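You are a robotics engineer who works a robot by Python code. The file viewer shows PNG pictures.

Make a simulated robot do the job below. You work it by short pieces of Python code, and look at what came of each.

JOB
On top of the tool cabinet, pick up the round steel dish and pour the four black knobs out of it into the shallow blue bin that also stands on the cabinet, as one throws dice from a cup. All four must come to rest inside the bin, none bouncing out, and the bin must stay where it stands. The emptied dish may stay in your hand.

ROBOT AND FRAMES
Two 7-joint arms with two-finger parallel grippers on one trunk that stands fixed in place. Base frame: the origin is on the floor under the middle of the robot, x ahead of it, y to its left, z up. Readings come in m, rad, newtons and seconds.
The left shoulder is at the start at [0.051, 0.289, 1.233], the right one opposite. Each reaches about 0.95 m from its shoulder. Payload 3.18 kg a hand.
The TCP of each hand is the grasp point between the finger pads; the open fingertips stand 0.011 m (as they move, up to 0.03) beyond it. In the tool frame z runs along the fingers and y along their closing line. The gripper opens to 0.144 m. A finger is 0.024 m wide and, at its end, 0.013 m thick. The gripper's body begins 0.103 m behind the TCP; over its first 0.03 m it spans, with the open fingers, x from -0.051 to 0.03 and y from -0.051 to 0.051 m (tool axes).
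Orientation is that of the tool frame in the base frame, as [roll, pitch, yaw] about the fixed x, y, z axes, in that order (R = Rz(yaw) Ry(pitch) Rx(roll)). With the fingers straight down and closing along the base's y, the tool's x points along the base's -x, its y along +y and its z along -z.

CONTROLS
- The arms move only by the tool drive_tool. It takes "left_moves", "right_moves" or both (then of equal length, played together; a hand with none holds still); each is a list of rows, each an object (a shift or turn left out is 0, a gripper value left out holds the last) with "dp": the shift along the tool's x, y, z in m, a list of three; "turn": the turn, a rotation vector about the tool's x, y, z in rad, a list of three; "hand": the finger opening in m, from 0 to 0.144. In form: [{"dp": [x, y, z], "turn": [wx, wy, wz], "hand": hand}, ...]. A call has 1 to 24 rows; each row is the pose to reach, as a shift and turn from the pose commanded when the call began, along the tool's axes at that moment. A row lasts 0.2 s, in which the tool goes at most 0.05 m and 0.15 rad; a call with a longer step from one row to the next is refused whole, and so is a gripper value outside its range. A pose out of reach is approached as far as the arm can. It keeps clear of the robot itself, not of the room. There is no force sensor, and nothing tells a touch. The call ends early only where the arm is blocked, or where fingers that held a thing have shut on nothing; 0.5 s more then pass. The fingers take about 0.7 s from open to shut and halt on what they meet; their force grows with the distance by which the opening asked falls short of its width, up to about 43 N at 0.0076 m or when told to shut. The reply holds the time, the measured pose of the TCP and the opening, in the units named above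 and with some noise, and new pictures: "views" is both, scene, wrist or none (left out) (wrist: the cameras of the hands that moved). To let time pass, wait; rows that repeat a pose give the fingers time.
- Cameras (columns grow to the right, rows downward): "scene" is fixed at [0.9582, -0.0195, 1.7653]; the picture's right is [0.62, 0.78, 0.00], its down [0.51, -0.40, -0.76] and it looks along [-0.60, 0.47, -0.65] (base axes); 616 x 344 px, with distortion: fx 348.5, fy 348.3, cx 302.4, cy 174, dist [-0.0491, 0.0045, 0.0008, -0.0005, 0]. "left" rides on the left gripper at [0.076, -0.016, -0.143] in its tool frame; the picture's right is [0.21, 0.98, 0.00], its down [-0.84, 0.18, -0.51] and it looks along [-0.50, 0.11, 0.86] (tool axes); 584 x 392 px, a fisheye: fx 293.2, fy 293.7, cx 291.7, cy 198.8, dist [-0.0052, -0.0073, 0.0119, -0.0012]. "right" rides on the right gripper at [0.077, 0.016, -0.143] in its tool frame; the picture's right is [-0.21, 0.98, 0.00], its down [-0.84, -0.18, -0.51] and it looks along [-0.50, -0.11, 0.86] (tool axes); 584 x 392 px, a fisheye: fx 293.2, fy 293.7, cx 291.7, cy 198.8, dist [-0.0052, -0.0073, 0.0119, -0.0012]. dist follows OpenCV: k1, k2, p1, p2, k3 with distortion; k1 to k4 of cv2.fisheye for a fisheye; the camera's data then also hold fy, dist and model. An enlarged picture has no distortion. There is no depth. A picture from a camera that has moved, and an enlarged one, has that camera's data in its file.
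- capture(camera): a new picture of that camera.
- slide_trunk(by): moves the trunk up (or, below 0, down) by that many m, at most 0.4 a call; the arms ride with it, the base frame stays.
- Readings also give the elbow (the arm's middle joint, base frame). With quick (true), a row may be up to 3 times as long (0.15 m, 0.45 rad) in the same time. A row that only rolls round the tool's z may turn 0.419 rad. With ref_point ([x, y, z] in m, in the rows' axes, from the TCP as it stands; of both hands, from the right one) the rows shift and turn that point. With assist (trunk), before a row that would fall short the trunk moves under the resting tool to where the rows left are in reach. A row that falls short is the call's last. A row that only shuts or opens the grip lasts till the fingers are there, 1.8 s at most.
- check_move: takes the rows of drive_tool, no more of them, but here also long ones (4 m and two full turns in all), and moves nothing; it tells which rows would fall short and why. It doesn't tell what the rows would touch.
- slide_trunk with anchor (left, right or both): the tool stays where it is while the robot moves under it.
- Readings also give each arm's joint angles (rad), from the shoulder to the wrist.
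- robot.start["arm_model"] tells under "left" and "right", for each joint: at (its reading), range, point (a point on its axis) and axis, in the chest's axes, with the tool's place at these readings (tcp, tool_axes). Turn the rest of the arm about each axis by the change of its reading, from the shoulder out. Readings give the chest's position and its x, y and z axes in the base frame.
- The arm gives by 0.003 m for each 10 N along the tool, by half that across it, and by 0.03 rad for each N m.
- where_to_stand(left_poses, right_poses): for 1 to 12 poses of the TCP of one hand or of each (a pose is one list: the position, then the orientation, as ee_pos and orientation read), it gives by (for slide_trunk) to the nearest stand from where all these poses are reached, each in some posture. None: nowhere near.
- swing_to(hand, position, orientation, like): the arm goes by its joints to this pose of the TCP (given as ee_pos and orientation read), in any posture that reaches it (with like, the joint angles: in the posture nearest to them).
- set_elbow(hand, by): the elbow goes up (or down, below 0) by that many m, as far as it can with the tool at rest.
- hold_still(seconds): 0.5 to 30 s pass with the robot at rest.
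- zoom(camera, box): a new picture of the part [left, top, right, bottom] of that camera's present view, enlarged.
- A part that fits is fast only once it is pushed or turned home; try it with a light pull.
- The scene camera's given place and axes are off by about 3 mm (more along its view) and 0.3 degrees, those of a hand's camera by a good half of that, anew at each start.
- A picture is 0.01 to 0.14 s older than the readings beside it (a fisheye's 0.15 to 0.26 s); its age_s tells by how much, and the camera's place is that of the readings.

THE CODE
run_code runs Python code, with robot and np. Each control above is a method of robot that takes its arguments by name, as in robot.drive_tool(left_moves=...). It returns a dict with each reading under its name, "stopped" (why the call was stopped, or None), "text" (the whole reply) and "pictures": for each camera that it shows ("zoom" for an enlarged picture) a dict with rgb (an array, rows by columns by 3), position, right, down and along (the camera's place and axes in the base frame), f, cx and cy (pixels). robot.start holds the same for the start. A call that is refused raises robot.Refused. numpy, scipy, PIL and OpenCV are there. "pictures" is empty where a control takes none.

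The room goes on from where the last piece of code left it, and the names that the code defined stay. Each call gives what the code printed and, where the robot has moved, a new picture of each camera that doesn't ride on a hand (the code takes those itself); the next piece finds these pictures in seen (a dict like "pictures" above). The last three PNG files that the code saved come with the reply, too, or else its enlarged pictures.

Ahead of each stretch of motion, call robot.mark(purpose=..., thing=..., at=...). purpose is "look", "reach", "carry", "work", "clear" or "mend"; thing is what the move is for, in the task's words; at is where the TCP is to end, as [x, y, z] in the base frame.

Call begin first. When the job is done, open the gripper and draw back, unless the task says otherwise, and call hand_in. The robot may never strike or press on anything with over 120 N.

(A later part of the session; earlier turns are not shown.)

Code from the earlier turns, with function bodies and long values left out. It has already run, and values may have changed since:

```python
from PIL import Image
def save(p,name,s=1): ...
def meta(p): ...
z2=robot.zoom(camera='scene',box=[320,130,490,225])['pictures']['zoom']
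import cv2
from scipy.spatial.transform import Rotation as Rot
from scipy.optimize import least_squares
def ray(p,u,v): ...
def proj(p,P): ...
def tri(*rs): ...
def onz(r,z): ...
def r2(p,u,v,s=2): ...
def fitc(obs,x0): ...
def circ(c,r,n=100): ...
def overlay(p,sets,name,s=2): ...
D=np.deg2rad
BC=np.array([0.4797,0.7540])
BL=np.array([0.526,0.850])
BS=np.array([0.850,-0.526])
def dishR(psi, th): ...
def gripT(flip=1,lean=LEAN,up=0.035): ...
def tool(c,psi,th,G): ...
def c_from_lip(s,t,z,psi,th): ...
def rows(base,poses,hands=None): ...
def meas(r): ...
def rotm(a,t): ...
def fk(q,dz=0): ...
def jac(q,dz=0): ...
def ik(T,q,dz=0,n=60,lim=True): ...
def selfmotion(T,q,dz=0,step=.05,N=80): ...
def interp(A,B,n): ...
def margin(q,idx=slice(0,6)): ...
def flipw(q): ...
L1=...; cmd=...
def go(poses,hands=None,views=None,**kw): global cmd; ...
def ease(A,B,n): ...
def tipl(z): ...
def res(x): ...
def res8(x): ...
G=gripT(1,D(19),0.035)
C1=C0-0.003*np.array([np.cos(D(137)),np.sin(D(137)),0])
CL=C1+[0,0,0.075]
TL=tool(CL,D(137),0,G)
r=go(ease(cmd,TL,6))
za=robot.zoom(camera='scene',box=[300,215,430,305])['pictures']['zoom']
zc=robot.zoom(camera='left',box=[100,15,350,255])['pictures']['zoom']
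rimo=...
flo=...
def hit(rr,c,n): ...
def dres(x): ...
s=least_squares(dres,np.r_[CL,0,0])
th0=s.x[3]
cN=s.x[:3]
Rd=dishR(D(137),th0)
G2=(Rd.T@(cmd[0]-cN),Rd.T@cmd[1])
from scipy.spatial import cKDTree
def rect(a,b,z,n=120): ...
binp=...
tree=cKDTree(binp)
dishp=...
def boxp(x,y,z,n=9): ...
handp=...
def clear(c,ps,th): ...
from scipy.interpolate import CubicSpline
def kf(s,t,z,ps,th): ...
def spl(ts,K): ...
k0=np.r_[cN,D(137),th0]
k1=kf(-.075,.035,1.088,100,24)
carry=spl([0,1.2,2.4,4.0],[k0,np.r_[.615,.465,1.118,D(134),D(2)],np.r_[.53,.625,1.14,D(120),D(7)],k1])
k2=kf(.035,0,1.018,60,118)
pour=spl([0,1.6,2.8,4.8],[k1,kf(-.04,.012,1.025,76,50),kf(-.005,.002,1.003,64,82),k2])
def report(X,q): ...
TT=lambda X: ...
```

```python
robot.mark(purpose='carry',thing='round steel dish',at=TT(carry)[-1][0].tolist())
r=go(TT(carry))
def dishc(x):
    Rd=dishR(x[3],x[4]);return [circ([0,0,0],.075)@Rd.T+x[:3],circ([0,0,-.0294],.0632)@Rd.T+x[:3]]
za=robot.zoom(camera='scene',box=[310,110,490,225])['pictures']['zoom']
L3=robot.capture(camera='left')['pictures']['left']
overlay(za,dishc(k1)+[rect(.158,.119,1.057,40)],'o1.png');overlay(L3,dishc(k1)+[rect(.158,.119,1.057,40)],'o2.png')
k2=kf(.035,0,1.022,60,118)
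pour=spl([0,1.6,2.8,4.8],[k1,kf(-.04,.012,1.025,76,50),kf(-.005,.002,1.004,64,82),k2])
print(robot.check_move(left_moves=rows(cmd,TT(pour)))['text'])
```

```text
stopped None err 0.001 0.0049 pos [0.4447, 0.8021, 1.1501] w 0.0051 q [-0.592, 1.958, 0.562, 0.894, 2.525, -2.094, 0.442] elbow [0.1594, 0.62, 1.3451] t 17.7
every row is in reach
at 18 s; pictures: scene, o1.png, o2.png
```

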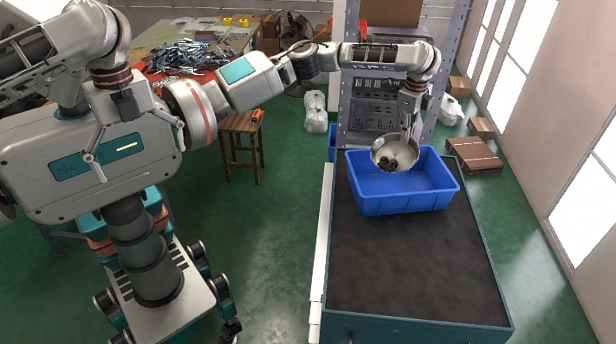

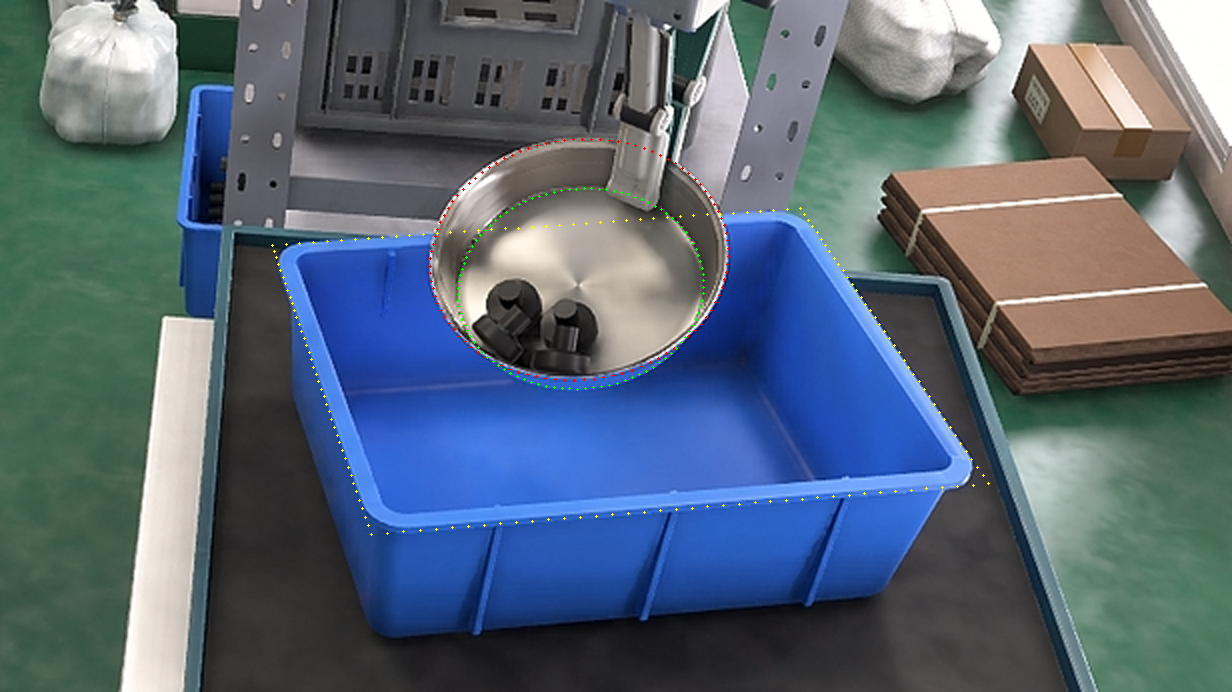

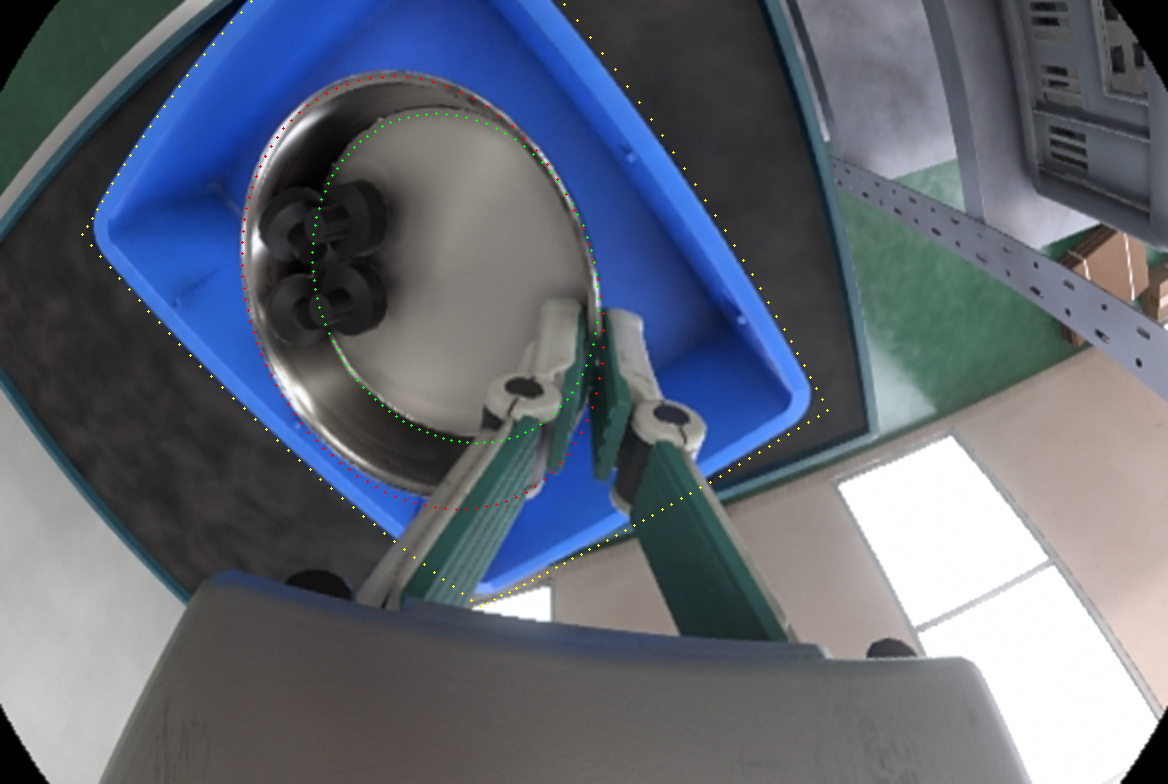

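```python
robot.mark(purpose='work',thing='pour the four black knobs from the dish into the blue bin',at=TT(pour)[-1][0].tolist())
r=go(TT(pour))
za=robot.zoom(camera='scene',box=[290,100,490,225])['pictures']['zoom']
L3=robot.capture(camera='left')['pictures']['left']
overlay(za,dishc(k2)+[rect(.158,.119,1.057,40)],'o1.png');overlay(L3,dishc(k2)+[rect(.158,.119,1.057,40)],'o2.png')
```

```text
stopped None err 0.0005 0.0055 pos [0.4597, 0.7229, 1.149] w 0.0051 q [-0.611, 1.311, 0.394, 2.192, 0.176, -1.895, 0.672] elbow [0.027, 0.6427, 1.1528] t 23.1
at 23 s; pictures: scene, o1.png, o2.png
```

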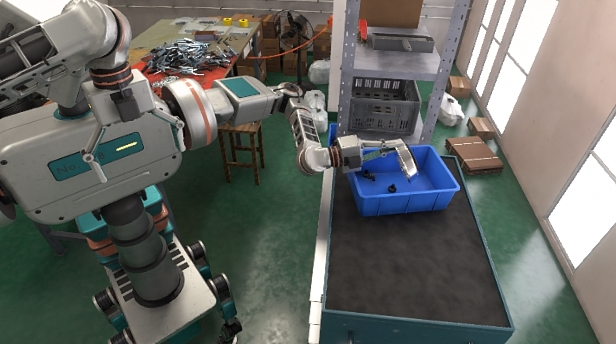

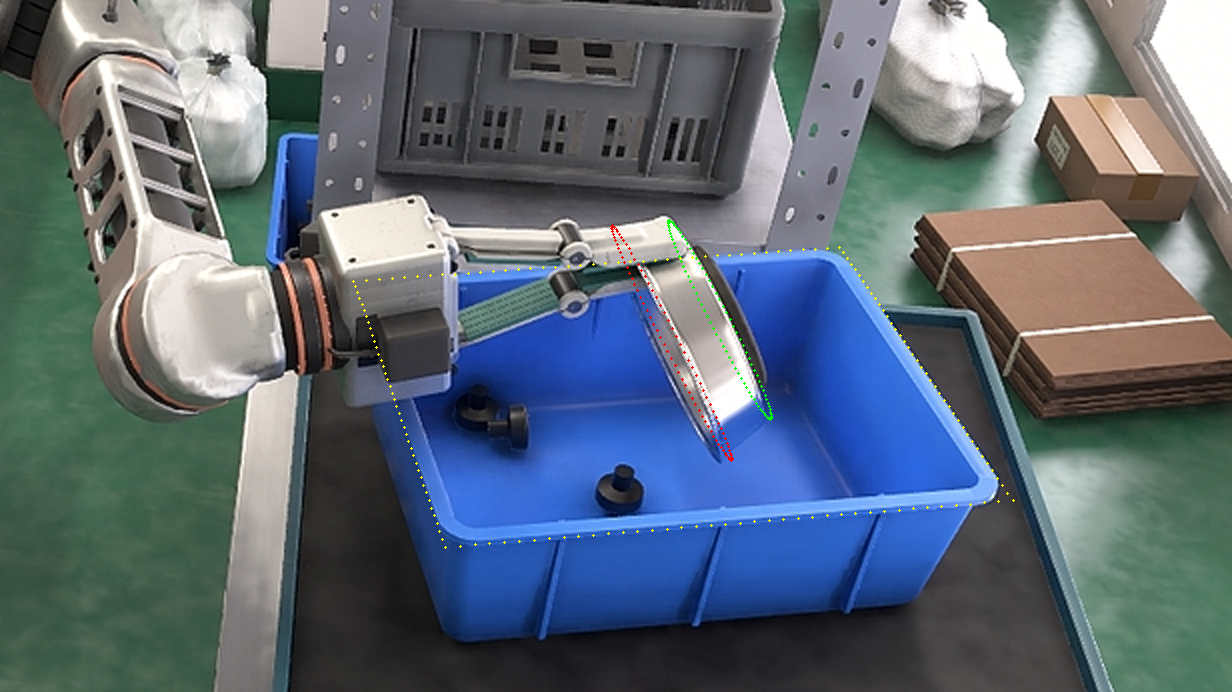

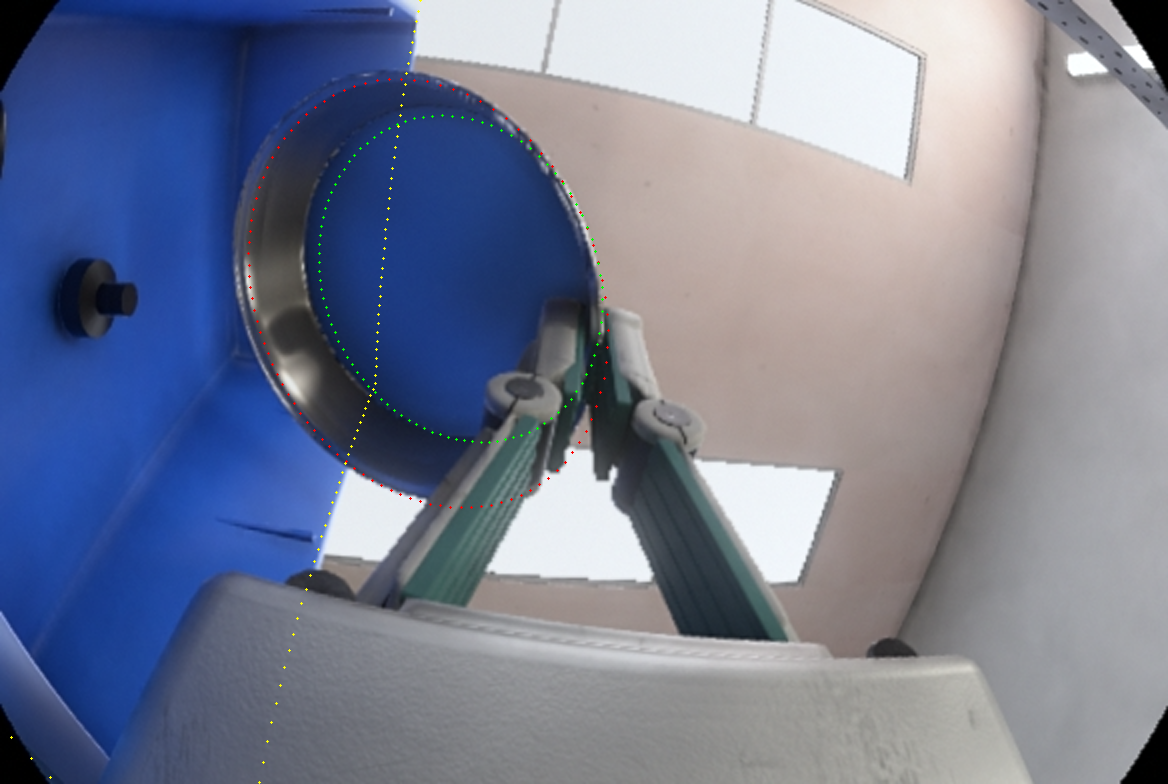

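```python
def st(P): return np.array([(P[:2]-BC)@BL,(P[:2]-BC)@BS])
for q in [(476,408),(512,428),(620,492)]: print('scene',st(onz(r2(za,*q),.968)))
for q in [(90,298),(0,140)]: print('wrist',st(onz(r2(L3,*q),.968)))
k3=kf(-.10,0.0,1.17,62,75)
out=spl([0,1.2,2.6],[k2,kf(-.02,0,1.10,61,100),k3])
report(out,np.array(r['left_joint angles']))
print(robot.check_move(left_moves=rows(cmd,TT(out)))['text'])
```

```text
scene [-0.0759 -0.0911]
scene [-0.058  -0.0692]
scene [-0.008 -0.003]
wrist [-0.0037  0.0059]
wrist [-0.0438 -0.0586]
th 117 lip 0.033 -0.000 1.025 clr [0.036 0.063 0.028] step [0 0] [-0.61  1.31  0.42  2.2   0.19 -1.89  0.65]
th 116 lip 0.028 -0.000 1.035 clr [0.04  0.072 0.044] step [0.011 0.032] [-0.6   1.3   0.47  2.23  0.26 -1.9   0.59]
th 113 lip 0.019 -0.000 1.048 clr [0.047 0.085 0.067] step [0.017 0.05 ] [-0.57  1.29  0.54  2.25  0.37 -1.91  0.52]
th 109 lip 0.008 -0.000 1.064 clr [0.057 0.102 0.094] step [0.02  0.064] [-0.52  1.3   0.6   2.27  0.52 -1.96  0.45]
th 105 lip -0.005 -0.000 1.082 clr [0.069 0.119 0.123] step [0.021 0.075] [-0.45  1.33  0.64  2.28  0.71 -2.04  0.41]
th 100 lip -0.020 0.000 1.100 clr [0.082 0.137 0.153] step [0.021 0.083] [-0.37  1.37  0.68  2.26  0.93 -2.13  0.41]
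th  95 lip -0.036 -0.000 1.116 clr [0.094 0.153 0.175] step [0.019 0.087] [-0.31  1.43  0.72  2.23  1.15 -2.22  0.43]
th  90 lip -0.052 -0.000 1.131 clr [0.106 0.168 0.194] step [0.016 0.087] [-0.27  1.49  0.75  2.18  1.35 -2.3   0.47]
th  85 lip -0.067 -0.000 1.144 clr [0.115 0.181 0.21 ] step [0.013 0.082] [-0.24  1.55  0.77  2.12  1.53 -2.36  0.51]
th  81 lip -0.080 -0.000 1.155 clr [0.115 0.192 0.22 ] step [0.01  0.072] [-0.22  1.6   0.79  2.07  1.67 -2.4   0.53]
th  78 lip -0.090 0.000 1.163 clr [0.116 0.2   0.225] step [0.007 0.057] [-0.21  1.64  0.81  2.02  1.77 -2.43  0.55]
th  76 lip -0.097 0.000 1.168 clr [0.118 0.205 0.229] step [0.004 0.038] [-0.2   1.66  0.81  1.99  1.84 -2.45  0.56]
th  75 lip -0.100 0.000 1.170 clr [0.119 0.207 0.23 ] step [0.001 0.014] [-0.2   1.67  0.81  1.98  1.86 -2.46  0.56]
every row is in reach
at 25 s; pictures: scene
```

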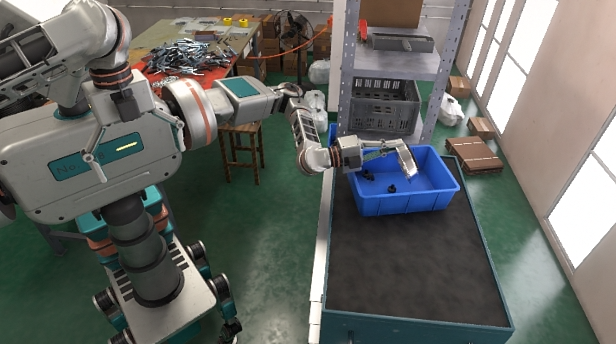

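```python
mask=np.ones((784,1168),np.uint8)
cv2.fillPoly(mask,[np.array([(225,250),(260,130),(380,60),(480,85),(570,180),(615,300),(650,310),(715,420),(800,640),(980,655),(1030,784),(95,784),(205,570),(350,570),(415,500),(320,450),(250,350)])],0)
strip=np.array([np.r_[BC+a*BL+b*BS,.975] for a in np.linspace(-.12,.04,12) for b in np.linspace(.0,.082,7)])
def cam(T):
    p,R=T;c=dict(L3);c['position']=p+R@[.076,-.016,-.143];c['right']=R@[.21,.98,0];c['down']=R@[-.84,.18,-.51];c['along']=R@[-.5,.11,.86];return c
def vis(k):
    c=cam(TT([k])[0]);uv=proj(c,strip)*2;n=0
    for (u,v),X in zip(uv,strip):
        h=st(X+(c['position']-X)*(1.057-X[2])/(c['position'][2]-X[2]))
        if 10<u<1158 and 10<v<774 and mask[int(v),int(u)] and abs(h[0])<.145 and abs(h[1])<.107:n+=1
    return round(n/len(strip),2)
for th in(40,55,70,85):
    print(th,[(s_,vis(kf(s_,0,1.17,62,th))) for s_ in(0,-.03,-.06,-.1,-.15)])
```

```text
40 [(0, 0.49), (-0.03, 0.32), (-0.06, 0.13), (-0.1, 0.0), (-0.15, 0.0)]
55 [(0, 0.77), (-0.03, 0.61), (-0.06, 0.44), (-0.1, 0.2), (-0.15, 0.0)]
70 [(0, 0.88), (-0.03, 0.92), (-0.06, 0.75), (-0.1, 0.51), (-0.15, 0.23)]
85 [(0, 0.6), (-0.03, 0.76), (-0.06, 0.94), (-0.1, 0.87), (-0.15, 0.5)]
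at 25 s; pictures: none, as the robot has not moved
```

```python
k3=kf(-.075,0.0,1.18,62,85)
out=spl([0,1.0,2.2],[k2,kf(-.008,0,1.10,61,105),k3])
print([np.round(clear(x[:3],x[3],x[4]),3).min() for x in out])
c=robot.check_move(left_moves=rows(cmd,TT(out)))['text'];print(c)
if 'every row' in c:
    robot.mark(purpose='clear',thing='emptied steel dish',at=TT(out)[-1][0].tolist())
    r=go(TT(out))
    za=robot.zoom(camera='scene',box=[320,130,490,225])['pictures']['zoom']
    L4=robot.capture(camera='left')['pictures']['left']
    overlay(za,[rect(.158,.119,1.057,40)],'o1.png');save(L4,'o2.png',2)
```

```text
[np.float64(0.03), np.float64(0.042), np.float64(0.052), np.float64(0.065), np.float64(0.081), np.float64(0.097), np.float64(0.113), np.float64(0.127), np.float64(0.135), np.float64(0.138), np.float64(0.139)]
every row is in reach
stopped None err 0.0008 0.0051 pos [0.4417, 0.6998, 1.3253] w 0.0051 q [-0.206, 1.628, 0.799, 2.087, 1.646, -2.423, 0.546] elbow [0.0809, 0.6515, 1.271] t 27.4
at 27 s; pictures: scene, o1.png, o2.png
```

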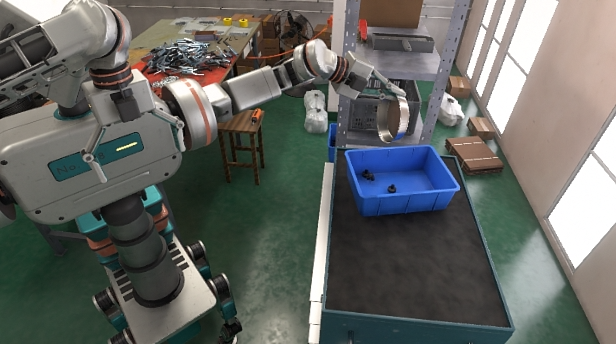

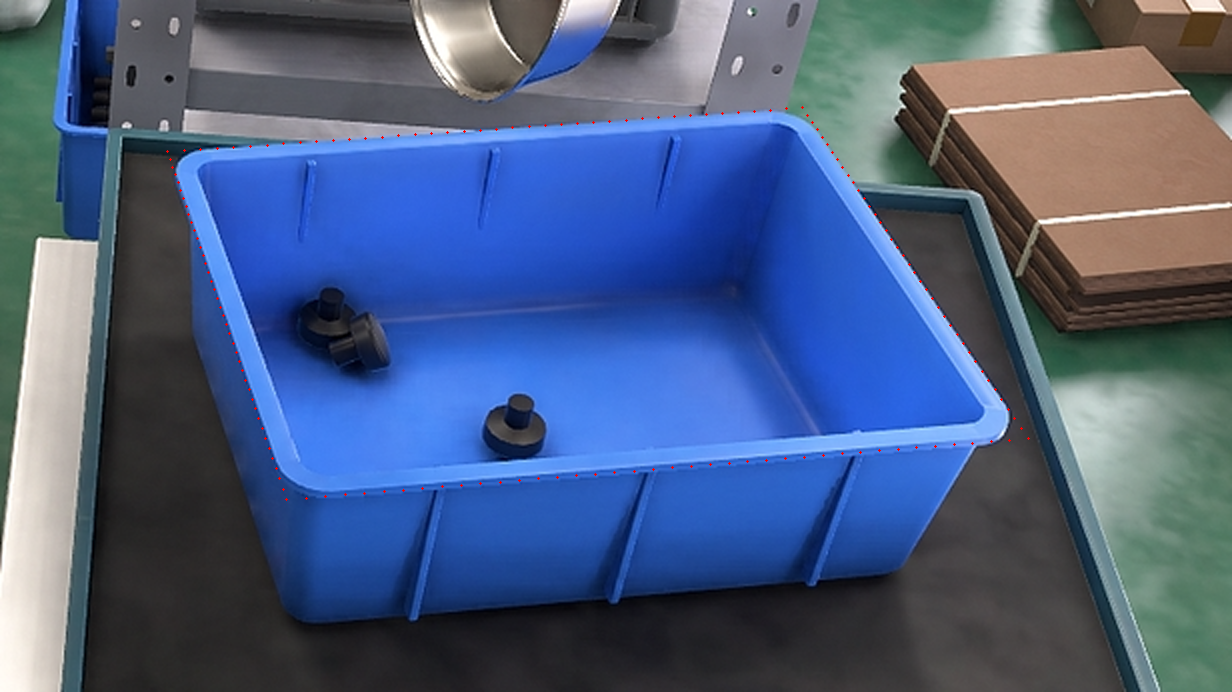

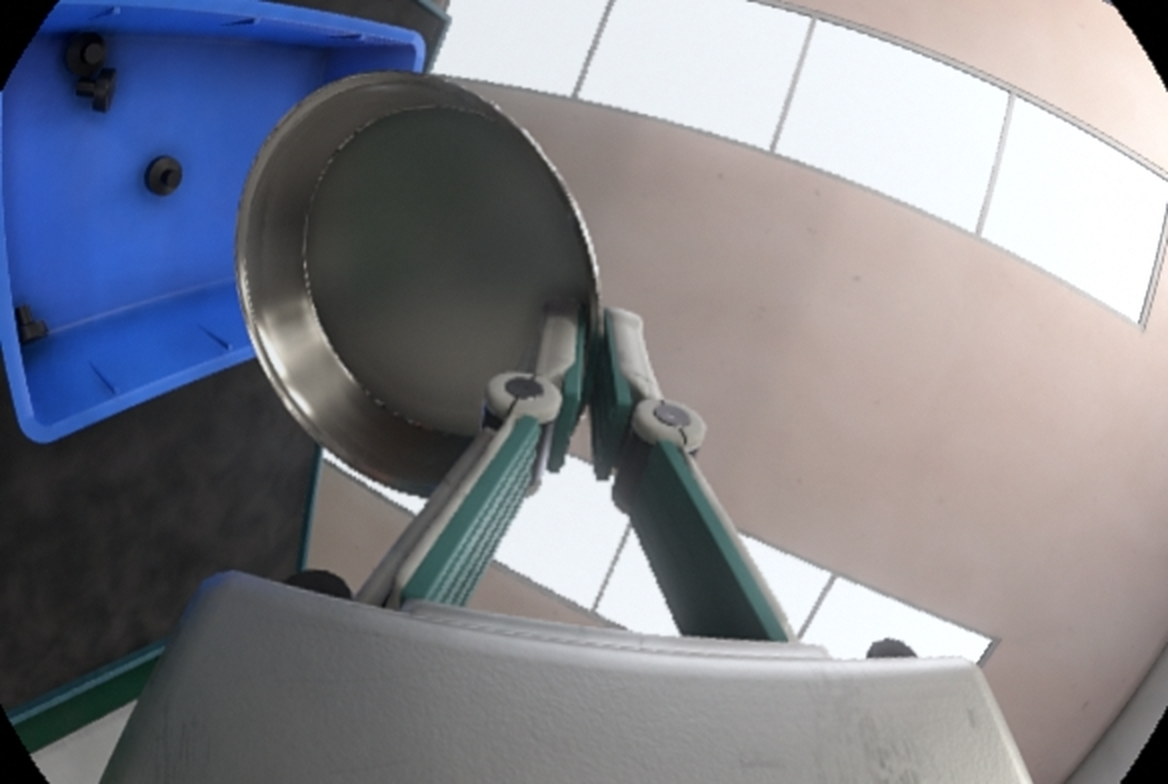

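```python
a1=robot.zoom(camera='left',box=[0,5,150,190])['pictures']['zoom'];b1=robot.zoom(camera='scene',box=[320,130,490,225])['pictures']['zoom']
h=robot.hold_still(seconds=1.0);print(h['clock'],h['left_gripper_width'])
a2=robot.zoom(camera='left',box=[0,5,150,190])['pictures']['zoom'];b2=robot.zoom(camera='scene',box=[320,130,490,225])['pictures']['zoom']
def nd(x,y): return int((np.abs(cv2.GaussianBlur(x['rgb'],(3,3),0).astype(int)-cv2.GaussianBlur(y['rgb'],(3,3),0)).max(2)>30).sum())
print(nd(a1,a2),nd(b1,b2),nd(za,b2))
Image.fromarray(np.hstack([a1['rgb'],a2['rgb']])).save('o1.png')
Image.fromarray(np.vstack([b2['rgb'],np.clip(3*np.abs(b2['rgb'].astype(int)-z2['rgb']),0,255).astype(np.uint8)])).save('o2.png')
```

```text
28.4 0.0051
6881 95 96
at 28 s; pictures: scene, o1.png, o2.png
```

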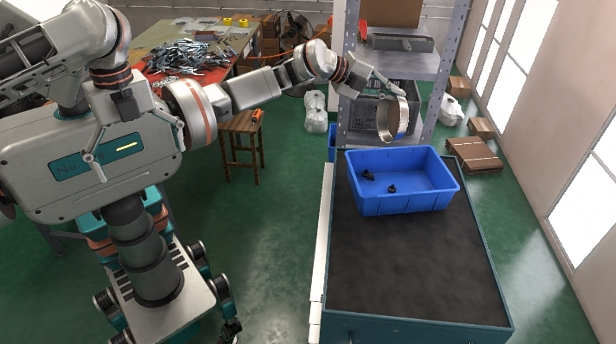

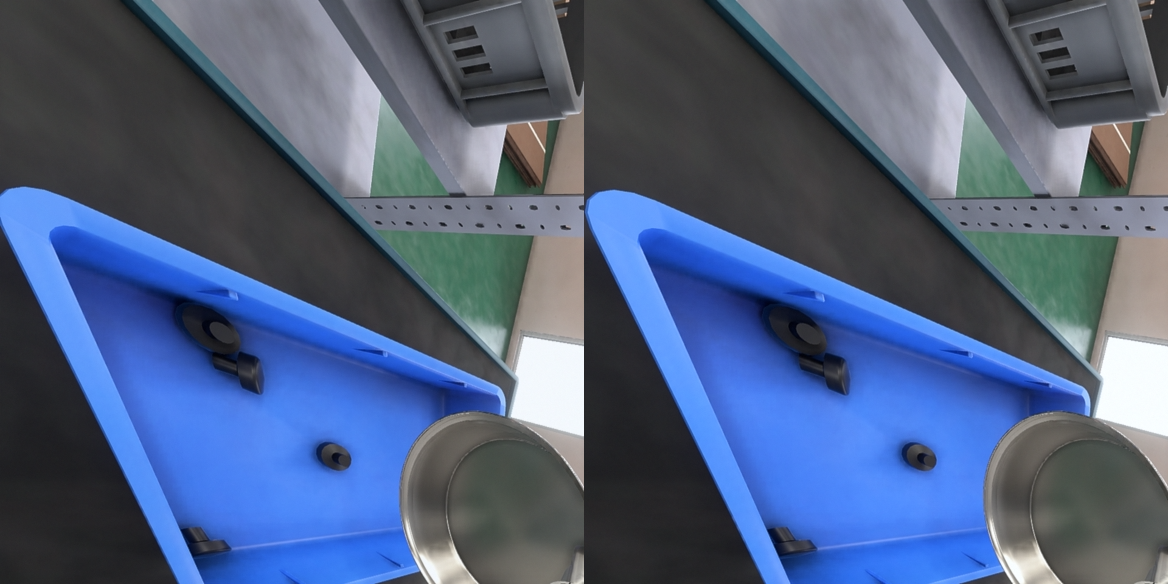

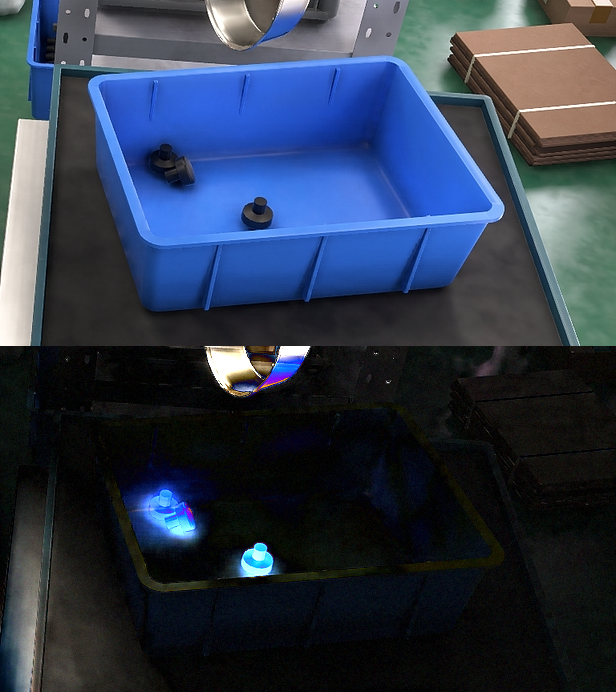

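```python
d=np.abs(cv2.GaussianBlur(b1['rgb'],(3,3),0).astype(int)-cv2.GaussianBlur(b2['rgb'],(3,3),0)).max(2)
ys,xs=np.nonzero(d>30);print(xs.min(),xs.max(),ys.min(),ys.max(),'knob area max diff',d[135:240,140:290].max())
```

```text
207 310 0 48 knob area max diff 3
at 28 s; pictures: none, as the robot has not moved
```

Request:
hand_in()

```text
Handed in.
```

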